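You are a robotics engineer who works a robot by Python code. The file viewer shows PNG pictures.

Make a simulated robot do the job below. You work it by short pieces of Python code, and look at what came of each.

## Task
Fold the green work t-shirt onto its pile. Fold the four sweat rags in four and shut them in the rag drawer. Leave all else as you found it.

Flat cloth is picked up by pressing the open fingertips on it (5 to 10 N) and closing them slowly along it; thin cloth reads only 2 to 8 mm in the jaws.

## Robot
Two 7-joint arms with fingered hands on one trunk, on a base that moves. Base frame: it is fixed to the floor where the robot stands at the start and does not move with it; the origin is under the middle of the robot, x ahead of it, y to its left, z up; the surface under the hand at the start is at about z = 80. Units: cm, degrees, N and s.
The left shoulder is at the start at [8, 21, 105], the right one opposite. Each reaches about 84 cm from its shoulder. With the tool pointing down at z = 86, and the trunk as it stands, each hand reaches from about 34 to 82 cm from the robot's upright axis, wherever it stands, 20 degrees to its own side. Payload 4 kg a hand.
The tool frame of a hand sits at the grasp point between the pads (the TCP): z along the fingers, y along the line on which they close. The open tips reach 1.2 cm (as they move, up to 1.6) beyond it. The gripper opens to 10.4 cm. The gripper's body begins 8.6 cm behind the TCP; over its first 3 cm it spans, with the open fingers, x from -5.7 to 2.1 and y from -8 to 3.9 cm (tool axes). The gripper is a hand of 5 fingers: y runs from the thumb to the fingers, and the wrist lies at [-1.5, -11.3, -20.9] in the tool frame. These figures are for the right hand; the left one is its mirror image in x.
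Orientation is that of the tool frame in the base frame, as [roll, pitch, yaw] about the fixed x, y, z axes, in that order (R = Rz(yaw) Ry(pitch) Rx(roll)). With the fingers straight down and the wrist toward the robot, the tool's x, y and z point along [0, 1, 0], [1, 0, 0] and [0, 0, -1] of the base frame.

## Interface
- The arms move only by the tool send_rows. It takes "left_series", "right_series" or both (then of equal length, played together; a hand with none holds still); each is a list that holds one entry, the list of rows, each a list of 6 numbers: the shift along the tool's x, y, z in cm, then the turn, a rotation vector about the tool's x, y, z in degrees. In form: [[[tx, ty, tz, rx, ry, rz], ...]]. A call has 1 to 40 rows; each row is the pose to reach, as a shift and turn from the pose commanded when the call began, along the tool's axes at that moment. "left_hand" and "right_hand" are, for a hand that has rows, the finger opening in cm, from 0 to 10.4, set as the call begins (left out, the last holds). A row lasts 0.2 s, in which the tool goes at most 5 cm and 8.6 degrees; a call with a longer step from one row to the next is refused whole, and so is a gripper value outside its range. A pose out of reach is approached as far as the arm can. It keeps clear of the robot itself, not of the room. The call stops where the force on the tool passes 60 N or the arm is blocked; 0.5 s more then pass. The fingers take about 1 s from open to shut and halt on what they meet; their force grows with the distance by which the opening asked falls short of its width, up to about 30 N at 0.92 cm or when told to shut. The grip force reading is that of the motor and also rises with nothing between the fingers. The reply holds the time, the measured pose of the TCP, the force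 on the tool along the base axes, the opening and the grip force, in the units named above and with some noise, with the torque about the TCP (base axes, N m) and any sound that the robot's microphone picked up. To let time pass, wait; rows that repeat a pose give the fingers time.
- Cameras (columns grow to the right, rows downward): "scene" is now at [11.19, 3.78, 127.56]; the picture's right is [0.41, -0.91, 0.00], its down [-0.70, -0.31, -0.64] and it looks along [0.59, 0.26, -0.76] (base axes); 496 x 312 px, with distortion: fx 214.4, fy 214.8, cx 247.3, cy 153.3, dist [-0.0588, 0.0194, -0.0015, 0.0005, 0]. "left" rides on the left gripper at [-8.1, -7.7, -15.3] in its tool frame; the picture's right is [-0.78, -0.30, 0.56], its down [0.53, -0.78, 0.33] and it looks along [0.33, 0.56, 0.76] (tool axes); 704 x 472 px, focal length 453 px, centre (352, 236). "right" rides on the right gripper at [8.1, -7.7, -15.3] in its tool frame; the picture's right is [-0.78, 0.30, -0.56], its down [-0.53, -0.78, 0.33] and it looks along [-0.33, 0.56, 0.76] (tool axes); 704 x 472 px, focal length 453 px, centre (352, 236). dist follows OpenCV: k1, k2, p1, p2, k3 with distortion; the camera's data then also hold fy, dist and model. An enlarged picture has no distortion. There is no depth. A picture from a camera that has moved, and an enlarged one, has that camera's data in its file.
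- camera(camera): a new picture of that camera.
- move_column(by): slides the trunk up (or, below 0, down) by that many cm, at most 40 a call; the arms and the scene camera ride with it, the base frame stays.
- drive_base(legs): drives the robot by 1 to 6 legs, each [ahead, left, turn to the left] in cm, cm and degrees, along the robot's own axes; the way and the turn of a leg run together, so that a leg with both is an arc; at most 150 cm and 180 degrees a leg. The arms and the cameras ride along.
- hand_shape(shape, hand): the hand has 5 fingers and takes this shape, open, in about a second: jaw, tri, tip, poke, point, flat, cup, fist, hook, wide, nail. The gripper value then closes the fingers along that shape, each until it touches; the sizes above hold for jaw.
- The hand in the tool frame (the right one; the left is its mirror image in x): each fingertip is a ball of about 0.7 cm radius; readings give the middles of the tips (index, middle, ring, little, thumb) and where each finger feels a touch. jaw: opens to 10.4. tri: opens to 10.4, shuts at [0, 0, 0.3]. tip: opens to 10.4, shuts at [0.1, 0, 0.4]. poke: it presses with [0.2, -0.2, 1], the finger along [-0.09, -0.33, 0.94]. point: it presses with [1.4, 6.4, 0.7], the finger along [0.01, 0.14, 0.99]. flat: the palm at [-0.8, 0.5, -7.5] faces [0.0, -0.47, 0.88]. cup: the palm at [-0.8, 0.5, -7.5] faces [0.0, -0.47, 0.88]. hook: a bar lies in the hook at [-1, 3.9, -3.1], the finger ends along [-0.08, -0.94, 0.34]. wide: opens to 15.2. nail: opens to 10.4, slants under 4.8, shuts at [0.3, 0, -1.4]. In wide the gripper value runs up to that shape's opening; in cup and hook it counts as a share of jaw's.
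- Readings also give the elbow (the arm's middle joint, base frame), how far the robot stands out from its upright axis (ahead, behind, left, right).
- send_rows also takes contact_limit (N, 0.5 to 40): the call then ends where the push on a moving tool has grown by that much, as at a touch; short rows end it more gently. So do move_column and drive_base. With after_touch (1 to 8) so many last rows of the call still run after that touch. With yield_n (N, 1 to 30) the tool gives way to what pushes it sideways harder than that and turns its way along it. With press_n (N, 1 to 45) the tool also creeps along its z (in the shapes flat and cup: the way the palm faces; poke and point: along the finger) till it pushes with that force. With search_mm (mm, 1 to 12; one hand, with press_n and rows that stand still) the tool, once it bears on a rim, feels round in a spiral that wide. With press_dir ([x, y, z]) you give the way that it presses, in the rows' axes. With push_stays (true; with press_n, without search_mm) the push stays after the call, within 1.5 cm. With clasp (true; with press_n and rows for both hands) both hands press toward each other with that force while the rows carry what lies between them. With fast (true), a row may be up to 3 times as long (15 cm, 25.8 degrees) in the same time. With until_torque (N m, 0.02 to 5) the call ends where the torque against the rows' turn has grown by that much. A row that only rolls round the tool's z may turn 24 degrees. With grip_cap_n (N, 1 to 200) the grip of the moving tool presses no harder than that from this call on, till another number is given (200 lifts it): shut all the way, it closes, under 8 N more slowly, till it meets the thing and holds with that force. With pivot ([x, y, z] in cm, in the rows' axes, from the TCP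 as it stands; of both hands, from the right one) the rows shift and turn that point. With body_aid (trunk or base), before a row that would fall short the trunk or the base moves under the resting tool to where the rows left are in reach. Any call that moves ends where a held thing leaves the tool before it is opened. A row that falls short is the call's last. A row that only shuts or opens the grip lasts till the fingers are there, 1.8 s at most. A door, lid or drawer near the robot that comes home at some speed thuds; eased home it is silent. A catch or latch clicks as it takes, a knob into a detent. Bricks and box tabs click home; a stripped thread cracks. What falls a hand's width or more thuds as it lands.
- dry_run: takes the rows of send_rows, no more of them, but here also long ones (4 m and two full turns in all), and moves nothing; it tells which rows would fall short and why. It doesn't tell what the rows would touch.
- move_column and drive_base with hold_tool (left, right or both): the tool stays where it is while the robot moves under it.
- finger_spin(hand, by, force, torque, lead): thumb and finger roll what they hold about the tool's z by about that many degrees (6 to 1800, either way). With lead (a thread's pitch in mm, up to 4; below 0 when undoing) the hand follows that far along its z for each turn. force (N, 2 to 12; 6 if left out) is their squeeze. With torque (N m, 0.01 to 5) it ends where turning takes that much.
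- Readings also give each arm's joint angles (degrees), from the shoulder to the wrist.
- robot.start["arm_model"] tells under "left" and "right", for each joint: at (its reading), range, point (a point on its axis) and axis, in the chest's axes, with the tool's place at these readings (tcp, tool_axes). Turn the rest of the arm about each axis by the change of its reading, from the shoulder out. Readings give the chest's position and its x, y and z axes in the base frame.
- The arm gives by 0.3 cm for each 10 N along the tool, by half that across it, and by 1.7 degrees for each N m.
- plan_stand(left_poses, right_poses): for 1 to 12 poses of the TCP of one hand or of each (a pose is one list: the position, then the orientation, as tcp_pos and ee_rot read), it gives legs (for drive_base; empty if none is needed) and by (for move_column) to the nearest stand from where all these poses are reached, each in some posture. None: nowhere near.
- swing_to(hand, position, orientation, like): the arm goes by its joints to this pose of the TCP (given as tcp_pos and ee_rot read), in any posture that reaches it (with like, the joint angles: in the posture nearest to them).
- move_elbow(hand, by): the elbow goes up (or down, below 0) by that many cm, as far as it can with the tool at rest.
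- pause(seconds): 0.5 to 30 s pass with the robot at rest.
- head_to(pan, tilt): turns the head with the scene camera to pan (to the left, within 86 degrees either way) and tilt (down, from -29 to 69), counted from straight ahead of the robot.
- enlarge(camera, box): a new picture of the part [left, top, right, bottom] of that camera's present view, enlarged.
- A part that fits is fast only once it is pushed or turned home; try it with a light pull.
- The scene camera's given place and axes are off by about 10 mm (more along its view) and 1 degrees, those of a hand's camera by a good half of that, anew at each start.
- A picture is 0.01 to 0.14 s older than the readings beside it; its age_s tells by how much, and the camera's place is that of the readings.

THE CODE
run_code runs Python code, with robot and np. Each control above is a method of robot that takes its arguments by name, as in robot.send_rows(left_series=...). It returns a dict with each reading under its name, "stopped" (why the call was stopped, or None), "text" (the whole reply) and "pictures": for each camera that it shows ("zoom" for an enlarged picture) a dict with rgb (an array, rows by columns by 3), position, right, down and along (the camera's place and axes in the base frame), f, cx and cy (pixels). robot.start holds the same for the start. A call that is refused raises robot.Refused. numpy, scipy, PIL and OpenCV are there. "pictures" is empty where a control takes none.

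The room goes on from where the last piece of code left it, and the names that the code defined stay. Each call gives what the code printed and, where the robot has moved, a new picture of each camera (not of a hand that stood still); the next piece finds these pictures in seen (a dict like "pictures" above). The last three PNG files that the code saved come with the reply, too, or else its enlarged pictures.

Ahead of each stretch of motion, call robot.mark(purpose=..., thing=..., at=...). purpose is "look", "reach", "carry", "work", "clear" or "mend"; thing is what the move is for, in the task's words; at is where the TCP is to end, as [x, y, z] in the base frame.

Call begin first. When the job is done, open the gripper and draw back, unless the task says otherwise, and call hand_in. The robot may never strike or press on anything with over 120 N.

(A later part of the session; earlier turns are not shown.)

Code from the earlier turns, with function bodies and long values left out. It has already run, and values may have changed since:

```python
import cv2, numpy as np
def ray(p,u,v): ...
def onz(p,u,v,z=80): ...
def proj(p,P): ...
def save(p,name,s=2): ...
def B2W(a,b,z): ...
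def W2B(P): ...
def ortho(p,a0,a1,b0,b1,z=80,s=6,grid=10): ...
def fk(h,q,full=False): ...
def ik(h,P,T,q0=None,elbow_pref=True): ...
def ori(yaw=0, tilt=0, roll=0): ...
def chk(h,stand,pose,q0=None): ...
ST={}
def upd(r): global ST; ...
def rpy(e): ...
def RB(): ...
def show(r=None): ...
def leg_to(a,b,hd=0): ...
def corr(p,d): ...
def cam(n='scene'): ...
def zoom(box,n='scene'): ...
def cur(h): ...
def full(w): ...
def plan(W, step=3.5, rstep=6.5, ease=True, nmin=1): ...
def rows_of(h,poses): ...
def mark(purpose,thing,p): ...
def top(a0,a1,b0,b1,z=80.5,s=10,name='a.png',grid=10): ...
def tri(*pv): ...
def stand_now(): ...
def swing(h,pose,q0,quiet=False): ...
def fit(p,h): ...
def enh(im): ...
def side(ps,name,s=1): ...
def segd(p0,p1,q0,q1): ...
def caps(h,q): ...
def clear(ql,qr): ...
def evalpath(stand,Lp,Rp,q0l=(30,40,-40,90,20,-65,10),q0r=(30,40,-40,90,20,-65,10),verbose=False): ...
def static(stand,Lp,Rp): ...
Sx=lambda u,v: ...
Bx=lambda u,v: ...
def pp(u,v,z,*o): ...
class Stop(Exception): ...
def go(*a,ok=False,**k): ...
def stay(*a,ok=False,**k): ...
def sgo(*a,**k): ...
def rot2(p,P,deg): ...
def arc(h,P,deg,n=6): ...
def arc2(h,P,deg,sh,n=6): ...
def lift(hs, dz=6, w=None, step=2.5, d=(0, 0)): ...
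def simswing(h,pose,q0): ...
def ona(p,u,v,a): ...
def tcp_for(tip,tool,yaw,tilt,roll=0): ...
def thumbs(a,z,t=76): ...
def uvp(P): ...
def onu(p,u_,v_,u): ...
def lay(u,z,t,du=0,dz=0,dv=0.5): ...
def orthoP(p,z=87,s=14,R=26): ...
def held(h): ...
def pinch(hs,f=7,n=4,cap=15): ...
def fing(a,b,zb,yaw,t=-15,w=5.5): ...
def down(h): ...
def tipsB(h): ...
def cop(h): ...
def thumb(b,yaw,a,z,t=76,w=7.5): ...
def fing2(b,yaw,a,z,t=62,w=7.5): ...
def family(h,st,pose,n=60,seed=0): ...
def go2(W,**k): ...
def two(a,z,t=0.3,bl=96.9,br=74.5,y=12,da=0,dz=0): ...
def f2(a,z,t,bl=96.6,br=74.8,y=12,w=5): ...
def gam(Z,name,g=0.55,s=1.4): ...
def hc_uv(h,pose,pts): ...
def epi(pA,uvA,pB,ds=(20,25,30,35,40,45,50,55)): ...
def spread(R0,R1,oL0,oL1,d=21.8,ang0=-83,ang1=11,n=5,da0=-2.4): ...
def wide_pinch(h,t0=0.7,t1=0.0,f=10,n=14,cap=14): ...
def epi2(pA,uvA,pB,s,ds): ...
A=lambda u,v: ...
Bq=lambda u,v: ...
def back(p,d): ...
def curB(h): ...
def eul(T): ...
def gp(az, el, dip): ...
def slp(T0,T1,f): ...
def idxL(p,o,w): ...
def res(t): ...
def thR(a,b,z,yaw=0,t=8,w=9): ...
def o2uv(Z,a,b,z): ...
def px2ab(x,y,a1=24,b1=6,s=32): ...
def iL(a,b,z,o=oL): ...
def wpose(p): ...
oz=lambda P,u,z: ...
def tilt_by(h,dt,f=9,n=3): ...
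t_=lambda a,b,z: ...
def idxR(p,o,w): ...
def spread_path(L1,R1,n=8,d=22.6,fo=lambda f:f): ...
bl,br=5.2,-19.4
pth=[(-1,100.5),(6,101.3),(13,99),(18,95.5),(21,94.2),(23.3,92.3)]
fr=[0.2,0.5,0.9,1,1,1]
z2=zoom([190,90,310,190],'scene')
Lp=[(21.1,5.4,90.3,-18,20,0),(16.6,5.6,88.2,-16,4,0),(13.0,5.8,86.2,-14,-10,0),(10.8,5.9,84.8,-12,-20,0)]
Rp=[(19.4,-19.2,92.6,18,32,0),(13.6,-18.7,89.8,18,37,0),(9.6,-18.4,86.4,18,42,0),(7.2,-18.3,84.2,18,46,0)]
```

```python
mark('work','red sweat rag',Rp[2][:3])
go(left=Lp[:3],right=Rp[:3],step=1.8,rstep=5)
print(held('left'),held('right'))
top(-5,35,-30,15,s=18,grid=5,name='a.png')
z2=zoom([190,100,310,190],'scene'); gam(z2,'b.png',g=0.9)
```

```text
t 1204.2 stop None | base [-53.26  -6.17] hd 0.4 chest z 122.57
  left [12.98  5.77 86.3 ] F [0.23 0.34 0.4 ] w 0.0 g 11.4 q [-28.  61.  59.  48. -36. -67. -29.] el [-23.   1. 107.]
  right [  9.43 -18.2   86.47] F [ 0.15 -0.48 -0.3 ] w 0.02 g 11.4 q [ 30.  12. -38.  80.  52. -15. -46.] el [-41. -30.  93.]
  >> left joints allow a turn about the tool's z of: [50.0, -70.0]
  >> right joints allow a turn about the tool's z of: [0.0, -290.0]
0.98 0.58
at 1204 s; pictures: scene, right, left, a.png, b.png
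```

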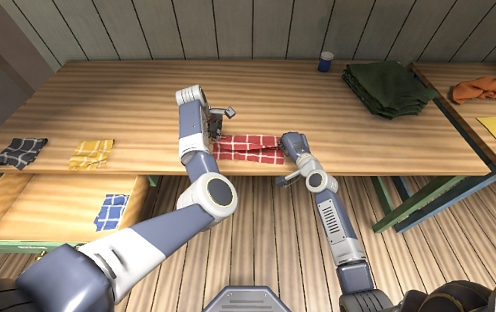

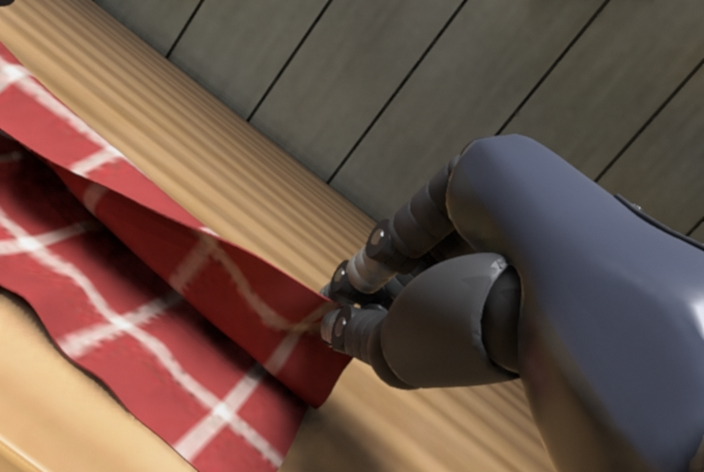

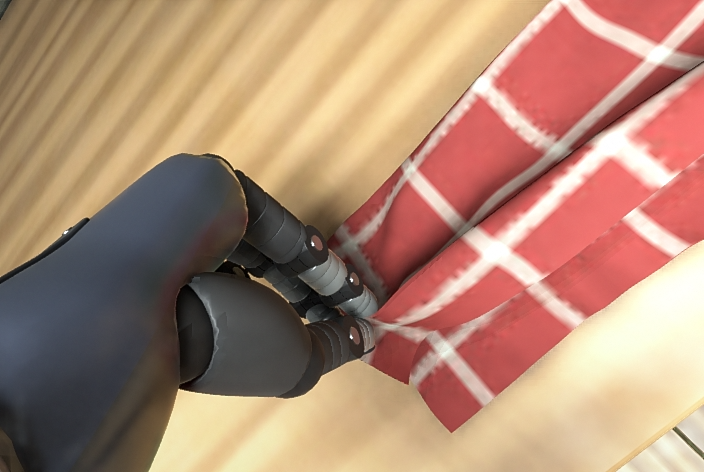

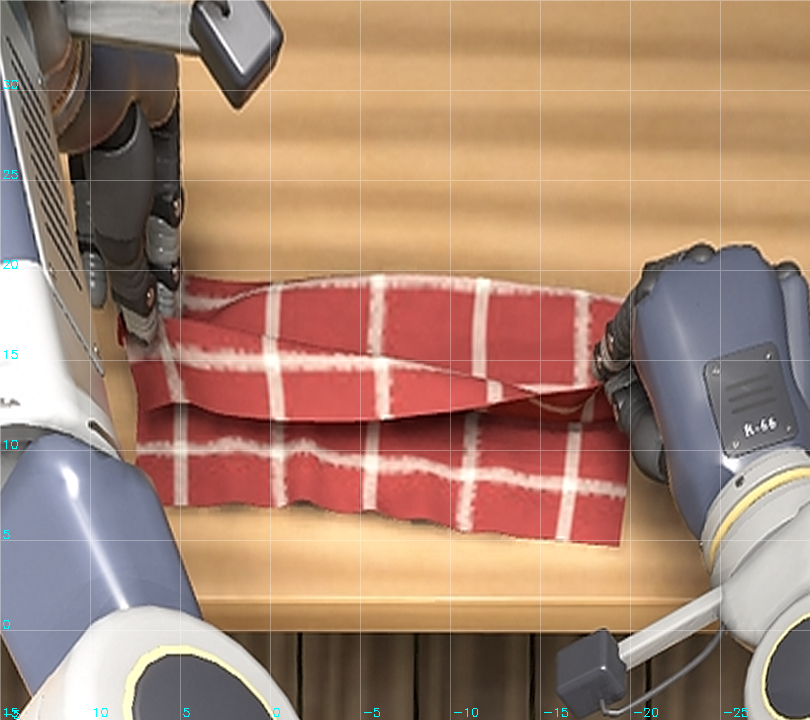

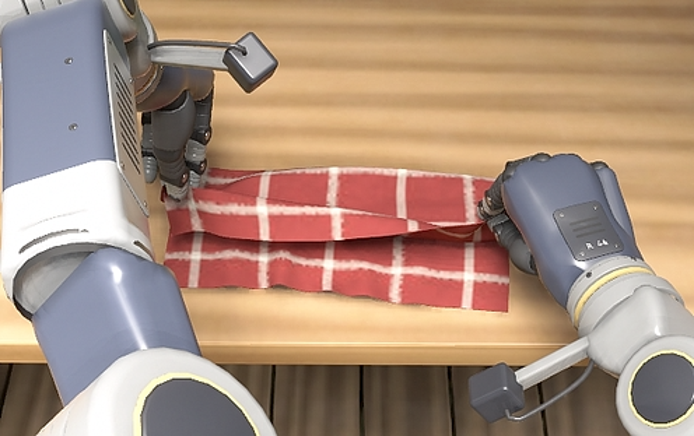

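```python
zl=zoom([300,140,620,440],'left'); gam(zl,'c.png',g=0.9,s=1.4)
zs=zoom([205,125,255,170],'scene'); gam(zs,'b.png',g=0.9,s=1.4)
zr=zoom([0,0,400,472],'right'); gam(zr,'a.png',g=0.7,s=1.4)
print(zl['rgb'].shape,zs['rgb'].shape,zr['rgb'].shape, W2B(zs['position']))
```

```text
(472, 704, 3) (312, 496, 3) (472, 704, 3) [-40.81  -6.4  145.38]
at 1204 s; pictures: c.png, b.png, a.png
```

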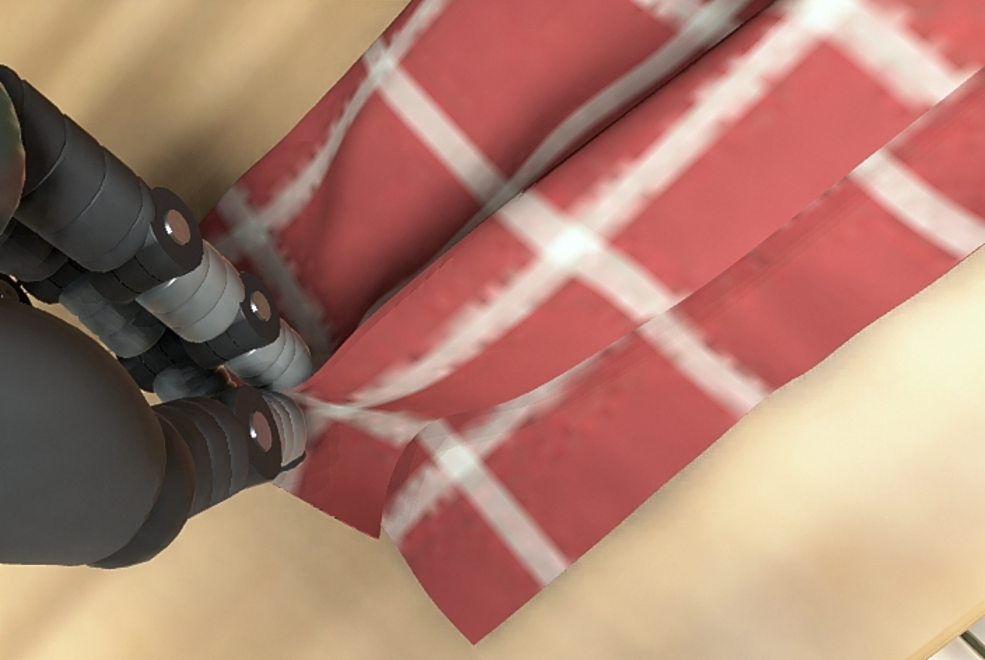

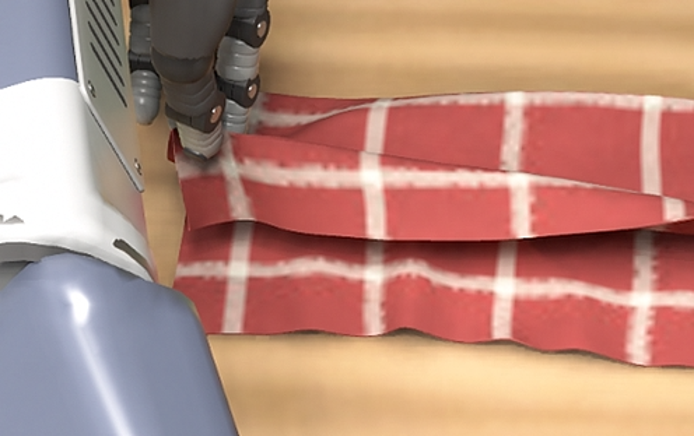

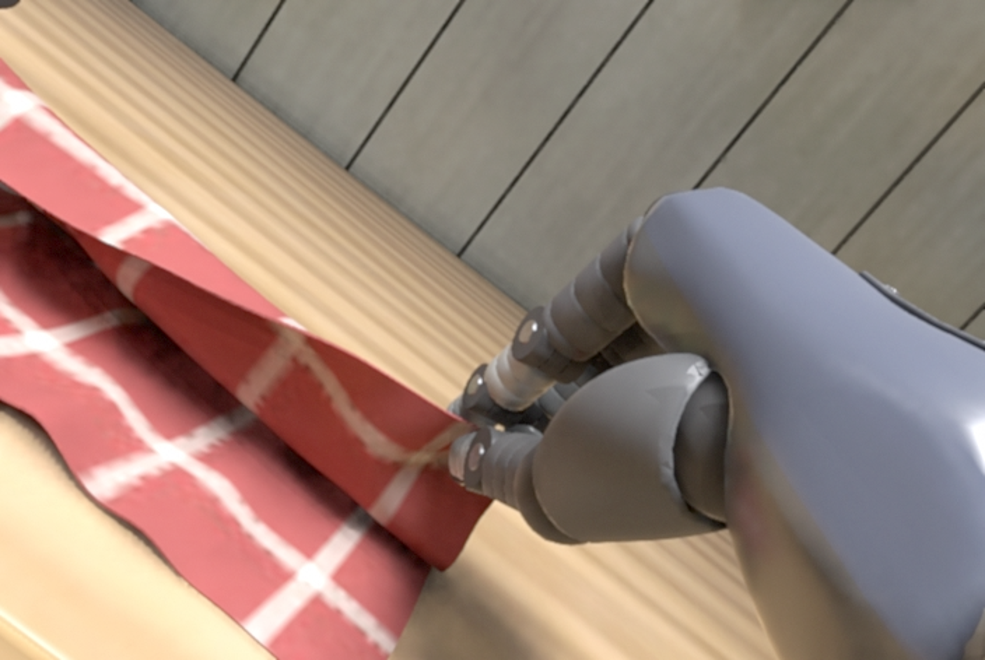

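```python
def T2(pa,ua,pb,ub,s=1.4): return np.round(tri((pa,(ua[0]/s,ua[1]/s)),(pb,(ub[0]/s,ub[1]/s))),1)
for n,a_,b_ in [('flap corner',(379,538),(188,230)),('5x2',(567,245),(371,176)),('edge x2',(660,310),(376,238)),('3x2',(383,62),(378,104)),('5x3',(825,10),(519,181)),('hem x1',(556,577),(233,332)),('1x1',(455,462),(240,270)),('3x1',(245,235),(250,120)),('edge x1',(425,430),(243,219))]:
    print(n,T2(zl,a_,zs,b_))
print('R kink',np.round(W2B(onz(zr,440/1.4,567/1.4,80.8)),1),' hem corner L',np.round(W2B(onz(zl,475/1.4,644/1.4,80.2)),1),'1x5',np.round(W2B(onz(zr,311/1.4,577/1.4,80.2)),1))
print('far L',np.round(W2B(onz(zl,205/1.4,215/1.4,80.8)),1))
```

```text
flap corner [ 9.8  6.6 83.3  0. ]
5x2 [10.8 -0.4 85.3  0.2]
edge x2 [ 9.3 -0.6 83.4  0.1]
3x2 [18.4 -0.2 81.2  0. ]
5x3 [10.8 -6.  84.9  0.2]
hem x1 [ 7.3  5.1 80.1  0.1]
1x1 [10.5  5.1 80.1  0.2]
3x1 [18.3  5.3 80.5  0.2]
edge x1 [10.9  4.6 82.7  0. ]
R kink [ 12.  -20.1  80.8]  hem corner L [ 7.4  7.6 80.2] 1x5 [  8.3 -16.6  80.2]
far L [19.5  5.9 80.8]
at 1204 s; pictures: none, as the robot has not moved
```

```python
mark('work','red sweat rag',(5.8,-18.3,82.4))
go(left=[(10.9,5.9,85.2,-14,-16,0),(9.4,6.0,83.9,-13,-20,0),(10.4,6.0,82.0,-12,-18,0)],right=[(7.6,-18.3,85.0,18,45,0),(6.2,-18.3,83.6,18,47,0),(5.8,-18.3,82.5,18,48,0)],step=1.0,rstep=4)
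print(held('left'),held('right'))
top(-5,30,-30,15,s=18,grid=5,name='a.png')
zl=zoom([300,140,620,440],'left'); gam(zl,'c.png',g=0.9,s=1.4)
```

```text
t 1207.2 stop None | base [-53.26  -6.17] hd 0.4 chest z 122.57
  left [10.53  5.95 82.  ] F [ 0.69 -0.14 -0.2 ] w 0.0 g 11.0 q [-26.  59.  58.  42. -40. -68. -22.] el [-23.   2. 106.]
  right [  5.92 -18.34  82.55] F [-0.32  0.01 -0.2 ] w 0.02 g 11.1 q [  37.    3.  -40.   75.  116.  -17. -117.] el [-46. -28.  93.]
  >> left joints allow a turn about the tool's z of: [40.0, -60.0]
  >> right joints allow a turn about the tool's z of: [10.0, -300.0]
0.98 0.68
at 1207 s; pictures: scene, right, left, a.png, c.png
```

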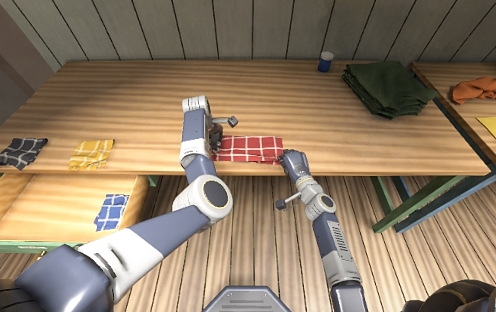

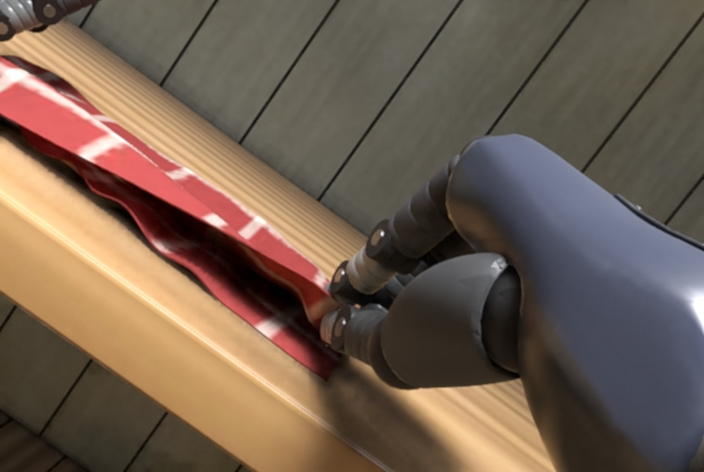

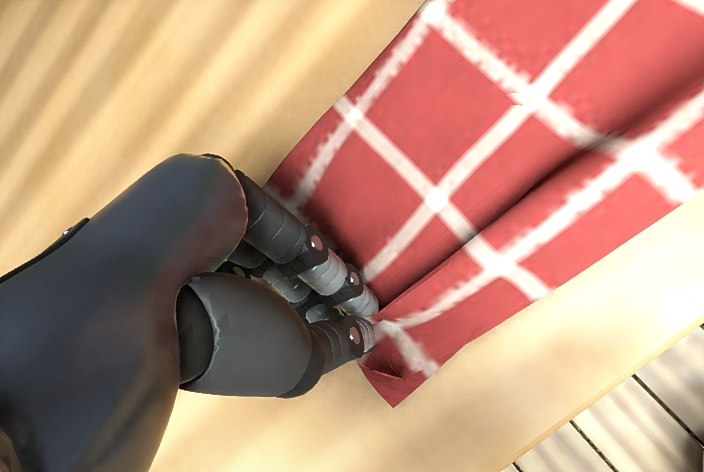

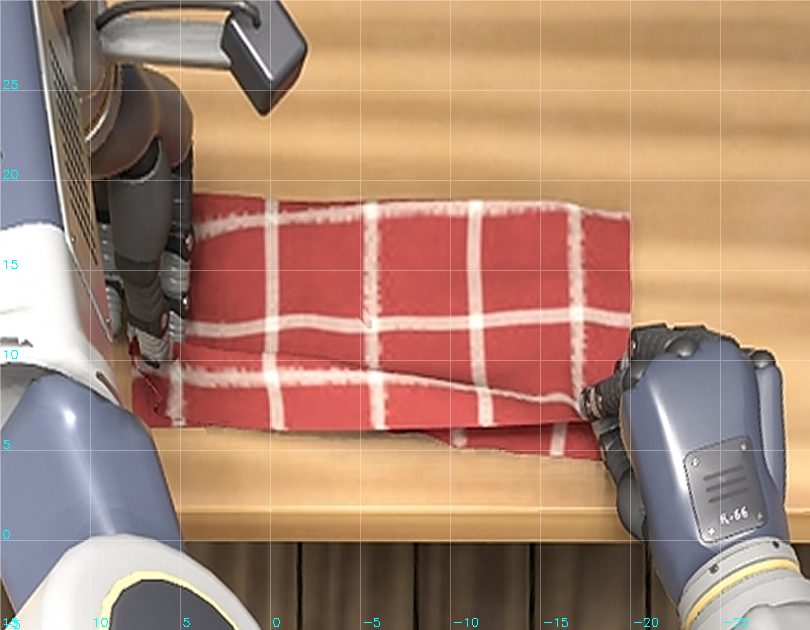

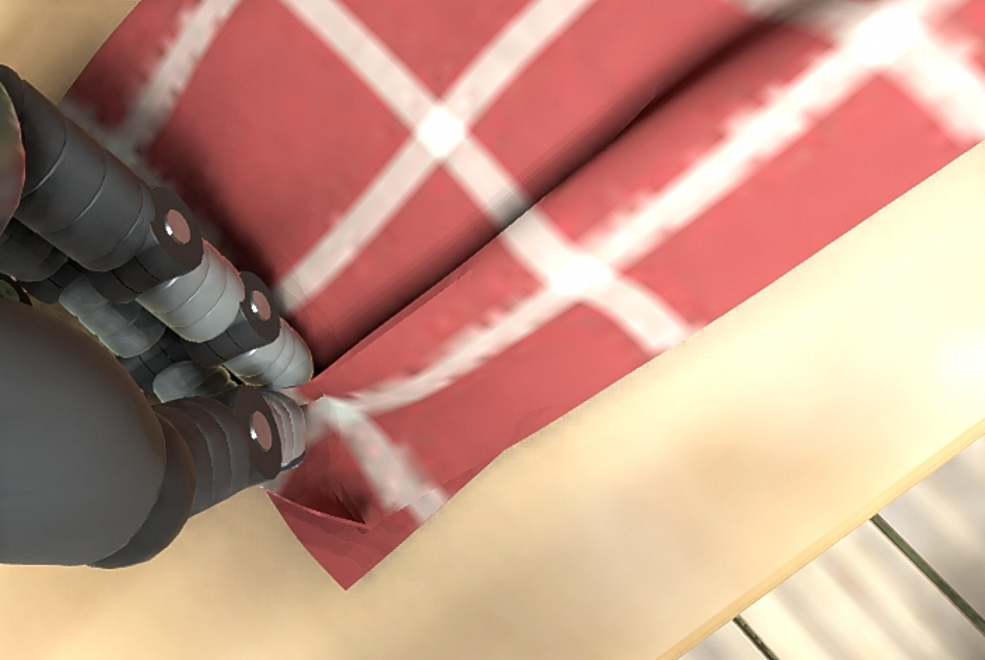

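```python
mark('clear','red sweat rag',(-2,-24,90))
go(left=[(10.4,6.0,82.2,-12,-14,0)],right=[(5.8,-18.3,82.6,18,48,0)],lh=2.4,rh=2.2,nmin=3,quiet=True,ok=True)
go(left=[(10.4,6.2,83.6,-12,-12,0),(10,7,86,-12,-6,0),(6,12,95,-10,10,0)],right=[(4.2,-19.8,83.2,18,47,0),(2.4,-21.6,85.0,18,44,0),(-2,-25,93,18,32,0)],step=2.0,ok=True)
top(-5,30,-30,15,s=18,grid=5,name='a.png')
z2=zoom([205,120,295,175],'scene'); gam(z2,'b.png',g=0.9)
```

```text
t 1211.7 stop None | base [-53.26  -6.17] hd 0.4 chest z 122.67
  left [ 6.11 11.96 94.99] F [ 0.5  -0.39  0.4 ] w 2.37 g 0.0 q [-42.  48.  67.  94. -14. -76. -44.] el [-30.  -1. 102.]
  right [ -2.09 -25.06  92.99] F [-0.22 -1.51  0.9 ] w 2.31 g 0.0 q [ 46.  -3. -31. 113.  38. -52. -41.] el [-48. -25.  93.]
  >> left joints allow a turn about the tool's z of: [170.0, -180.0]
  >> right joints allow a turn about the tool's z of: [120.0, -290.0]
at 1212 s; pictures: scene, right, left, a.png, b.png
```

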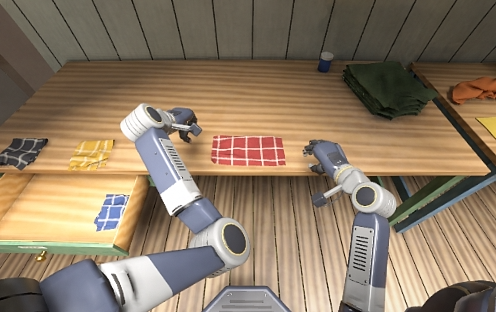

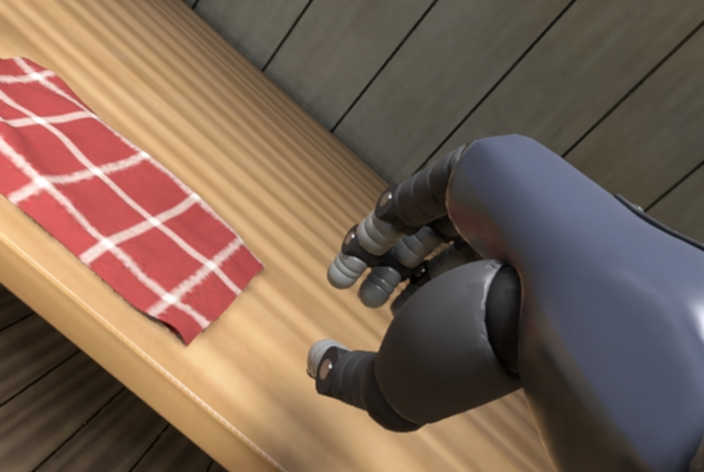

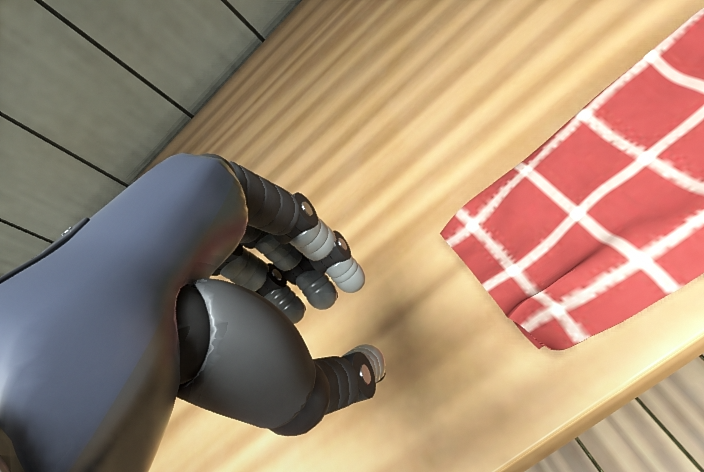

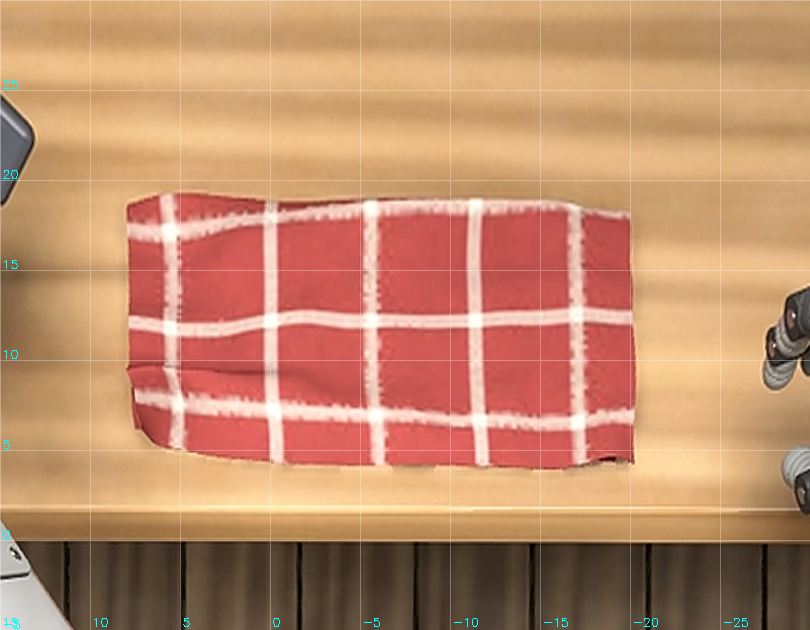

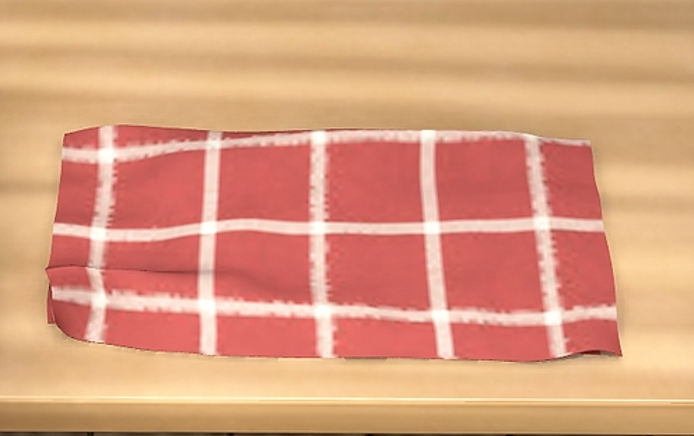

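```python
print(ST['stands out'],stand_now())
ql=ST['left_joint angles'];qr=ST['right_joint angles']
for st in [(-46,-6.2,0,122.6),(-46,-14,0,122.6),(-48,-14,0,116)]:
    c=curB('left');c[0]+=st[0]+52.6;c[1]+=st[1]+6.2
    Lp=[tuple(c+(np.array([11.2,-6,86,-90,0,0])-c)*f) for f in np.linspace(0,1,7)]+[(11.2,-6,81,-90,0,0),(11.2,-6,90,-90,0,0),(11.2,-6,98,-90,0,0)]
    print(st,evalpath(st,Lp,None,ql,qr,verbose=st[1]==-6.2))
for st in [(-60.4,64,0,110.7),(-60.4,58,0,110.7)]:
    Lp=[(-6,st[1],98,-90,0,0),(-10,80,94,-90,0,0),(-12,99,85,-90,0,0),(-12,90,81,-90,-5,0),(-12,82,73,-90,-15,0),(-12,76,68.7,-90,-20,0),(-12,65,68.7,-90,-20,0),(-12,55,68.7,-90,-20,0),(-12,51,70,-90,-20,0)]
    print(st,evalpath(st,Lp,None,[-40,70,60,60,-20,-70,-90],qr,verbose=st[1]==64))
```

```text
[64.7, 27.0, 30.1, 32.5] (np.float64(-52.776584802386274), np.float64(-6.0524263679932), np.float64(0.4499999999999993), np.float64(122.67))
left [ 12.71  11.96  94.99 -10.15   9.9   -0.2 ] [-42.  48.  67.  95. -14. -76. -44.] e 0.0 el [-23.  -1. 102.]
left [ 12.46   8.96  93.49 -23.46   8.25  -0.17] [-40.  48.  65.  90.  -8. -81. -54.] e 0.0 el [-23.  -1. 102.]
left [ 12.21   5.97  91.99 -36.77   6.6   -0.13] [-37.  48.  63.  84.  -4. -86. -62.] e 0.0 el [-22.   0. 102.]
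left [ 11.96   2.98  90.5  -50.08   4.95  -0.1 ] [-35.  49.  60.  76.  -2. -90. -71.] e 0.0 el [-21.   1. 102.]
left [ 11.7   -0.01  89.   -63.38   3.3   -0.07] [-32.  51.  57.  67.  -1. -92. -78.] e 0.0 el [-20.   1. 103.]
left [ 11.45  -3.01  87.5  -76.69   1.65  -0.03] [-30.  54.  53.  57.  -2. -93. -86.] e 0.0 el [-19.   1. 104.]
left [ 11.2  -6.   86.  -90.    0.    0. ] [-28.  57.  49.  44.  -3. -92. -93.] e 0.0 el [-17.   2. 105.]
left [ 11.2  -6.   81.  -90.    0.    0. ] [-25.  55.  50.  36.  -2. -85. -96.] e 0.0 el [-17.   3. 105.]
left [ 11.2  -6.   90.  -90.    0.    0. ] [-29.  60.  49.  49.  -3. -98. -91.] e 0.0 el [-17.   1. 106.]
left [ 11.2  -6.   98.  -90.    0.    0. ] [ -29.   67.   47.   53.   -5. -107.  -87.] e 0.0 el [-15.   0. 110.]
(-46, -6.2, 0, 122.6) [ 0.   8.  99.   3.7]
(-46, -14, 0, 122.6) [ 0.   1.4 99.   3.7]
(-48, -14, 0, 116) [ 0.   0.  99.   4.5]
left [ -6.  64.  98. -90.   0.   0.] [ -40.   89.   70.   61.  -41. -115.  -95.] e 0.0 el [-31.  64. 110.]
left [-10.  80.  94. -90.   0.   0.] [ -30.   99.   93.   76.  -72. -115. -130.] e 0.0 el [-28.  68. 116.]
left [-12.  99.  85. -90.   0.   0.] [   1.   88.   98.   62.  -74. -115. -149.] e 0.0 el [-23.  83. 110.]
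left [-12.  90.  81. -90.  -5.   0.] [ -18.   85.  100.   75.  -71. -106. -146.] e 0.0 el [-25.  74. 109.]
left [-12.  82.  73. -90. -15.   0.] [ -35.   78.  106.   76.  -66.  -88. -137.] e 0.0 el [-30.  66. 105.]
left [-12.   76.   68.7 -90.  -20.    0. ] [ -45.   74.  108.   72.  -65.  -78. -126.] e 0.0 el [-33.  63. 103.]
left [-12.   65.   68.7 -90.  -20.    0. ] [ -54.   75.  108.   64.  -67.  -72. -110.] e 0.0 el [-37.  60. 104.]
left [-12.   55.   68.7 -90.  -20.    0. ] [-57.  75. 106.  49. -70. -67. -91.] e 0.0 el [-38.  59. 103.]
left [-12.  51.  70. -90. -20.   0.] [-57.  76. 104.  42. -73. -67. -83.] e 0.0 el [-38.  59. 104.]
(-60.4, 64, 0, 110.7) [ 0.   0.  99.   0.5]
(-60.4, 58, 0, 110.7) [ 0.   0.  99.   0.5]
at 1212 s; pictures: none, as the robot has not moved
```

```python
for st in [(-46,-6.2,0,122.6),(-46,0,0,122.6),(-45,-6.2,0,122.6)]:
    c=curB('right');c[0]+=st[0]+52.7;c[1]+=st[1]+6.1
    Rp=[tuple(c+(np.array([11.2,-6,86,90,0,0])-c)*f) for f in np.linspace(0,1,7)]+[(11.2,-6,81,90,0,0),(11.2,-6,90,90,0,0),(10,-6,97,80,0,0),(5,-8,99,40,0,0),(0,-10,99,0,5,0)]
    print(st,evalpath(st,None,Rp,ql,qr,verbose=st==(-46,-6.2,0,122.6)))
for st in [(-60.4,66,0,110.7),(-64,70,0,110.7),(-66,70,0,110.7),(-66,70,0,114)]:
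    Rp=[(-20,60,92,0,5,0),(-29,60,85,0,0,0),(-22,60,81,0,-3,0),(-16,60,76,0,-8,0),(-12,60,71,0,-10,0),(-9,60,68.5,0,-12,0),(-6.5,60,69.5,0,-12,0),(-8,60,80,0,-5,0)]
    print(st,evalpath(st,None,Rp,ql,[20,10,-20,110,10,-90,-10],verbose=st==(-66,70,0,110.7)))
    Rq=[(9,55.6,90,0,0,0),(9,55.6,81,0,0,0),(-7,72,82,0,0,0),(-7,72,67.7,0,0,0)];Lq=[(10,85,90,0,0,0),(10,85,81,0,0,0),(-9,84,82,0,0,0),(-9,84,67.7,0,0,0)]
    print('   yellow R',evalpath(st,None,Rq),' black L',evalpath(st,Lq,None,[-20,30,30,80,0,-70,0]))
```

```text
right [  4.61 -25.16  92.99  17.75  32.1   -0.5 ] [ 45.  -3. -31. 112.  38. -52. -41.] e 0.0 el [-41. -26.  93.]
right [  5.7  -21.97  91.82  29.79  26.75  -0.42] [ 42.   7. -33. 106.  43. -60. -41.] e 0.0 el [-38. -29.  93.]
right [  6.8  -18.78  90.66  41.83  21.4   -0.33] [ 38.  17. -36.  97.  48. -66. -42.] e 0.0 el [-33. -33.  93.]
right [  7.9  -15.58  89.5   53.88  16.05  -0.25] [ 31.  27. -38.  87.  54. -70. -46.] e 0.0 el [-28. -35.  95.]
right [  9.   -12.39  88.33  65.92  10.7   -0.17] [ 23.  37. -39.  75.  60. -73. -51.] e 0.0 el [-23. -35.  98.]
right [10.1  -9.19 87.17 77.96  5.35 -0.08] [ 14.  46. -40.  61.  64. -75. -59.] e 0.0 el [-18. -34. 101.]
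right [11.2 -6.  86.  90.   0.   0. ] [  4.  56. -41.  44.  67. -77. -70.] e 0.0 el [-14. -30. 104.]
right [11.2 -6.  81.  90.   0.   0. ] [  1.  54. -41.  36.  68. -72. -77.] e 0.0 el [-15. -29. 104.]
right [11.2 -6.  90.  90.   0.   0. ] [  5.  58. -41.  48.  67. -82. -66.] e 0.0 el [-14. -31. 105.]
right [10. -6. 97. 80.  0.  0.] [  8.  59. -40.  63.  63. -86. -46.] e 0.0 el [-14. -32. 106.]
right [ 5. -8. 99. 40.  0.  0.] [ 10.  44. -38.  96.  33. -91.   1.] e 0.0 el [-19. -32. 100.]
right [  0. -10.  99.   0.   5.   0.] [   3.   34.  -44.  113.   -4. -105.   40.] e 0.0 el [-23. -30.  97.]
(-46, -6.2, 0, 122.6) [ 0.   9.6 99.   3.9]
(-46, 0, 0, 122.6) [ 0.  11.7 99.   3.9]
(-45, -6.2, 0, 122.6) [ 0.   8.4 99.   3.9]
(-60.4, 66, 0, 110.7) [ 0.  0. 99.  4.]
   yellow R [ 0.  23.4 99.   6.2]  black L [ 0.  23.4 99.   5.5]
(-64, 70, 0, 110.7) [ 0.   0.  99.   6.2]
   yellow R [ 0.  27.5 99.   6.2]  black L [ 0.  26.7 99.   5.7]
right [-20.  60.  92.   0.   5.   0.] [  -2.   35.  -22.  119.   -4. -113.   22.] e 0.0 el [-42.  49.  85.]
right [-29.  60.  85.   0.   0.   0.] [  -3.   12.  -27.  132.  -14. -110.   23.] e 0.0 el [-54.  48.  81.]
right [-22.  60.  81.   0.  -3.   0.] [ -0.  17. -23. 115.  -7. -99.  21.] e 0.0 el [-51.  48.  81.]
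right [-16.  60.  76.   0.  -8.   0.] [  0.  24. -21.  96.  -2. -91.  20.] e 0.0 el [-48.  48.  83.]
right [-12.  60.  71.   0. -10.   0.] [ -0.  28. -20.  80.   0. -81.  20.] e 0.0 el [-46.  48.  83.]
right [ -9.   60.   68.5   0.  -12.    0. ] [ -1.  33. -19.  68.   2. -76.  20.] e 0.0 el [-43.  48.  85.]
right [ -6.5  60.   69.5   0.  -12.    0. ] [ -2.  38. -19.  62.   4. -75.  19.] e 0.0 el [-41.  49.  86.]
right [-8. 60. 80.  0. -5.  0.] [ -1.  38. -19.  82.   2. -88.  19.] e 0.0 el [-41.  48.  86.]
(-66, 70, 0, 110.7) [ 0.   1.8 99.   6.2]
   yellow R [ 0.  28.8 99.   6.2]  black L [ 0.  23.1 99.   5.8]
(-66, 70, 0, 114) [ 0.   8.7 99.   6.2]
   yellow R [ 0.  25.1 99.   6.2]  black L [ 0.  18.7 99.   5.8]
at 1212 s; pictures: none, as the robot has not moved
```

```python
mark('reach','red sweat rag',(11.2,-6,84))
upd(robot.drive_base(legs=[leg_to(-46,-6.2,0)]))
print(stand_now())
sgo(right=[(8,-15,91,55,15,0),(11.0,-6.8,86.5,86,2,0),(11.2,-6.0,83.5,90,0.2,0)],left=[(8,15,97,-8,16,0),(4,18,99,-5,22,0),(2,19,100,-4,25,0)],rh=5.5,lh=7,step=3,rstep=7)
print(tipsB('right'))
pr=cam('right')
for uv in []: pass
top(-5,30,-30,15,s=18,grid=5,name='a.png')
```

```text
(np.float64(-45.60712105321253), np.float64(-6.261685894140932), np.float64(-0.14999999999999858), np.float64(122.61))
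t 1217.3 stop None | base [-45.92  -6.4 ] hd -0.1 chest z 122.61
  left [  2.09  18.96 100.08] F [-0.32  0.01  0.3 ] w 7.05 g 0.2 q [-55.  32.  88. 127.  12. -82. -48.] el [-30.   1.  97.]
  right [11.2  -5.94 83.58] F [0.67 0.4  0.  ] w 5.5 g 0.0 q [  4.  54. -42.  43.  68. -75. -72.] el [-15. -30. 104.]
  >> left joints allow a turn about the tool's z of: [230.0, -250.0]
  >> right joints allow a turn about the tool's z of: [170.0, -20.0]
[[10.6 -2.5 83.2]
 [12.2 -2.4 83.2]
 [14.  -2.4 83.6]
 [15.5 -2.3 84.8]
 [11.2 -9.5 83.2]]
at 1217 s; pictures: scene, right, left, a.png
```

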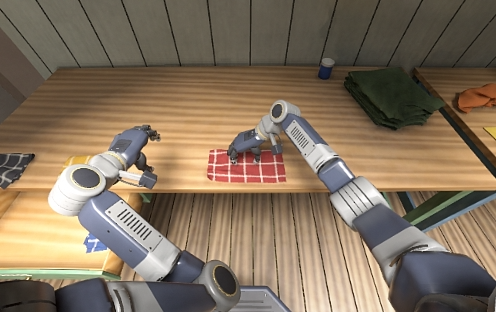

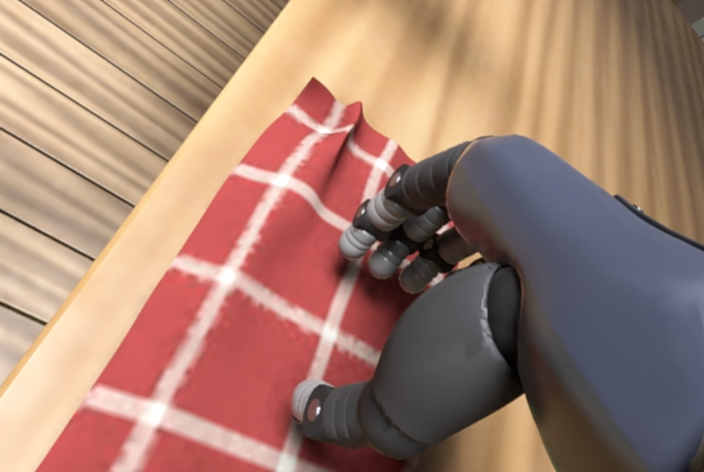

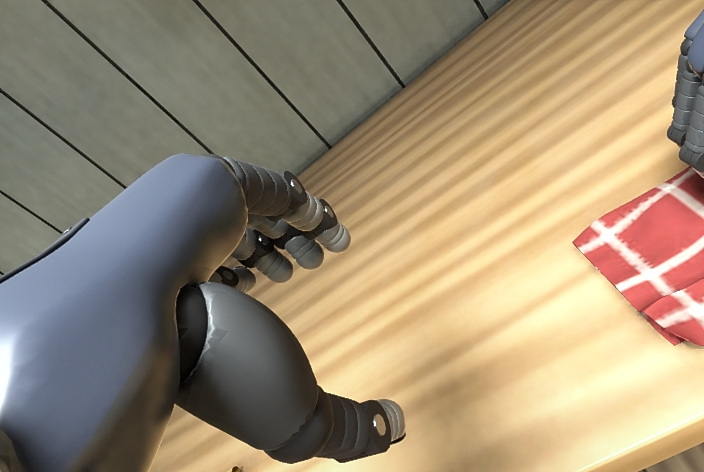

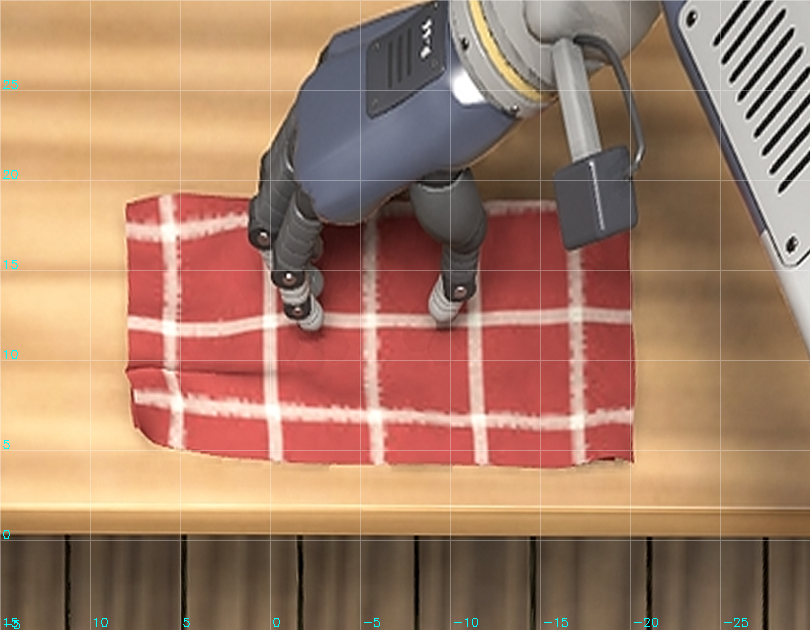

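```python
print([np.round(W2B(onz(pr,*uv,80.5)),1) for uv in [(330,337),(228,277),(155,413),(282,181),(314,78)]])
mark('reach','red sweat rag',(11.3,-6.0,81))
go(right=[(11.3,-6.0,81.7,90,0.2,0)],step=1.0,quiet=True)
stay(['right'],8,press_n=9)
print(cop('right'),ST.get('right_touch'),tipsB('right'))
```

```text
[array([12.5, -5.8, 80.5]), array([ 6.9, -5.7, 80.5]), array([  6.8, -11.6,  80.5]), array([ 7. ,  0.3, 80.5]), array([ 5.9,  8.1, 80.5])]
t 1220.3 stop None | base [-45.92  -6.4 ] hd -0.1 chest z 122.53
  left [  1.94  18.89 100.06] F [0.03 0.09 0.5 ] w 7.05 g 0.0 q [-55.  32.  88. 127.  12. -82. -48.] el [-30.   0.  98.]
  right [11.36 -5.92 81.24] F [-1.94 -0.38  9.2 ] w 5.51 g 0.0 q [  2.  54. -42.  37.  69. -72. -76.] el [-14. -29. 104.]
  >> left_mean force: [-0.03, 0.08, 0.04]
  >> right_mean force: [-1.23, -0.6, 7.3]
  >> right joints allow a turn about the tool's z of: [170.0, -20.0]
(array([-0.4,  0.5]), np.float64(9.2)) [None, None, None, None, [0.16, -1.29, 1.29]] [[10.7 -2.5 80.6]
 [12.4 -2.6 80.6]
 [14.1 -2.4 81. ]
 [15.6 -2.2 82.2]
 [11.4 -9.5 80.6]]
at 1220 s; pictures: scene, right
```

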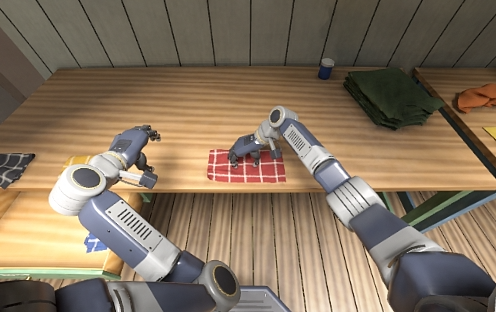

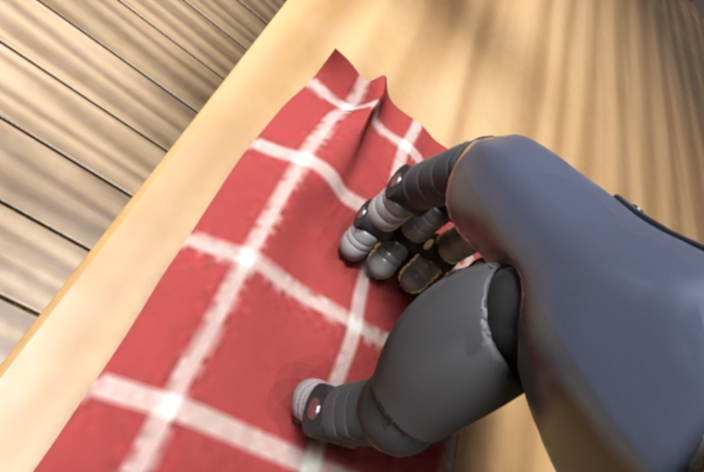

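```python
mark('work','red sweat rag',(11.3,-6.0,81))
wide_pinch('right',t0=0.2,t1=0.0,f=9,n=12,cap=10)
top(-5,30,-30,15,s=18,grid=5,name='a.png')
zr=zoom([130,60,480,440],'right'); gam(zr,'b.png',g=0.8)
print(tipsB('right'))
```

```text
None gap 1.51 7.8 (array([-0.2, -1.3]), np.float64(9.5))
gap 1.46 9.9
[[10.8 -5.9 80.5]
 [12.5 -5.7 80.6]
 [14.3 -6.  80.8]
 [15.7 -5.8 82.2]
 [11.5 -7.3 80.6]]
at 1225 s; pictures: scene, right, a.png, b.png
```

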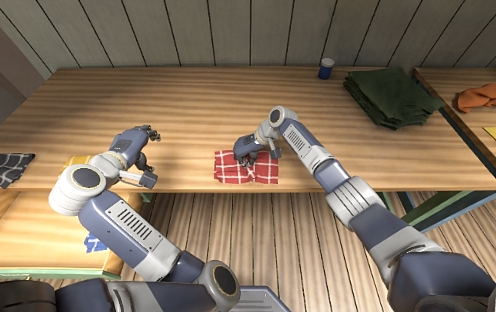

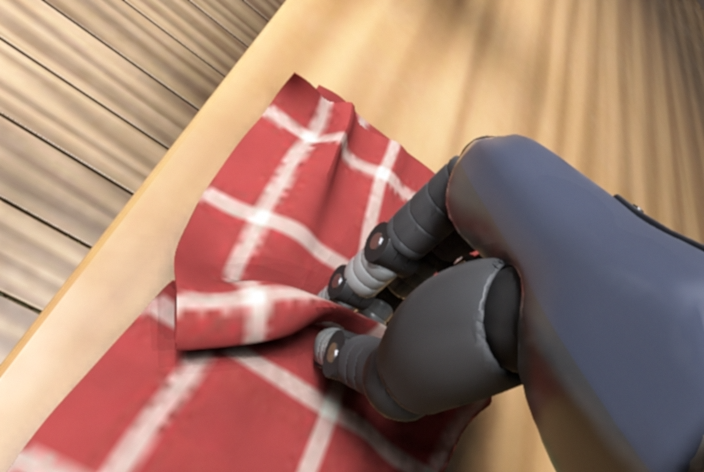

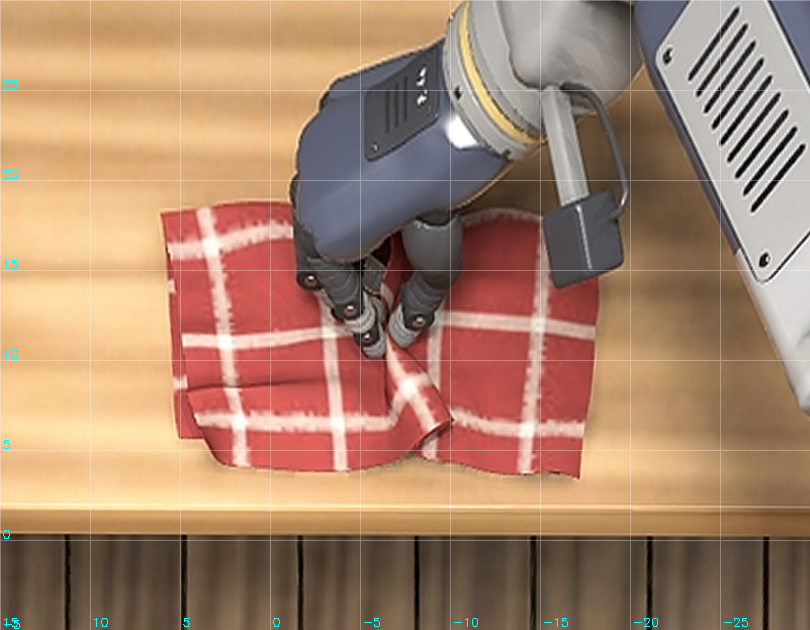

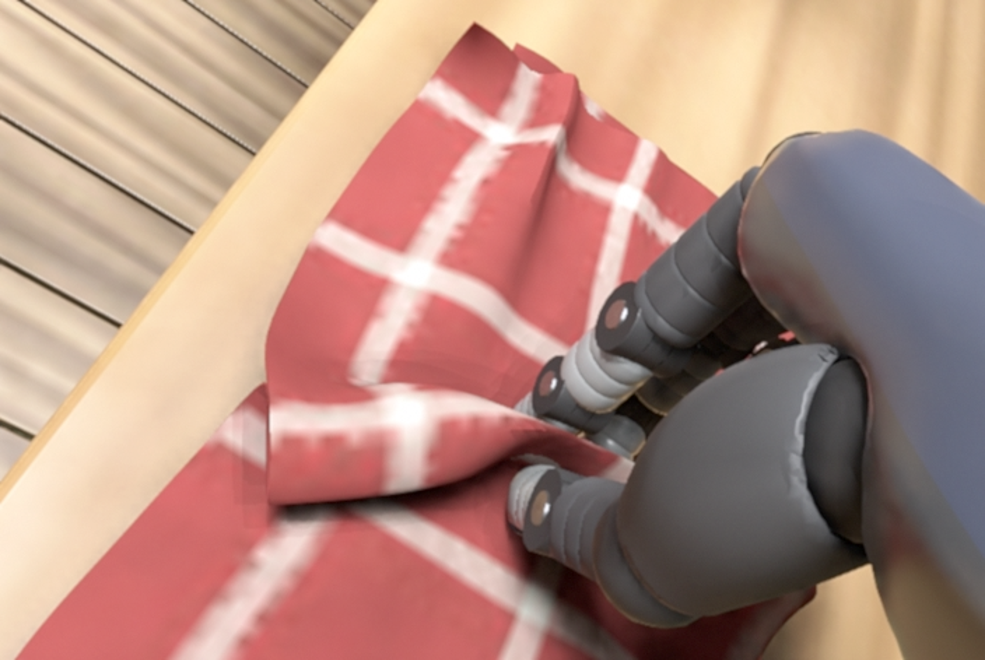

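```python
mark('work','red sweat rag',(10,-6.5,97))
c=curB('right')
go(right=[(c[0],c[1],86,90,0,0),(c[0]-0.3,c[1],92,90,0,0),(10,c[1],97,88,0,0)],step=1.6,ok=True)
print(held('right'))
z2=zoom([205,100,295,190],'scene'); gam(z2,'b.png',g=0.9)
zl=zoom([404,0,704,300],'left'); gam(zl,'c.png',g=0.9)
```

```text
t 1227.5 stop None | base [-45.92  -6.4 ] hd -0.1 chest z 122.56
  left [  2.    18.89 100.05] F [ 0.28 -0.1   0.1 ] w 7.05 g 0.1 q [-55.  32.  88. 127.  12. -82. -48.] el [-30.   1.  97.]
  right [ 9.91 -5.91 96.89] F [ 0.09 -0.03 -0.3 ] w 0.0 g 10.6 q [  7.  61. -40.  60.  68. -88. -54.] el [-13. -32. 107.]
  >> right joints allow a turn about the tool's z of: [140.0, -50.0]
1.44
at 1228 s; pictures: scene, right, b.png, c.png
```

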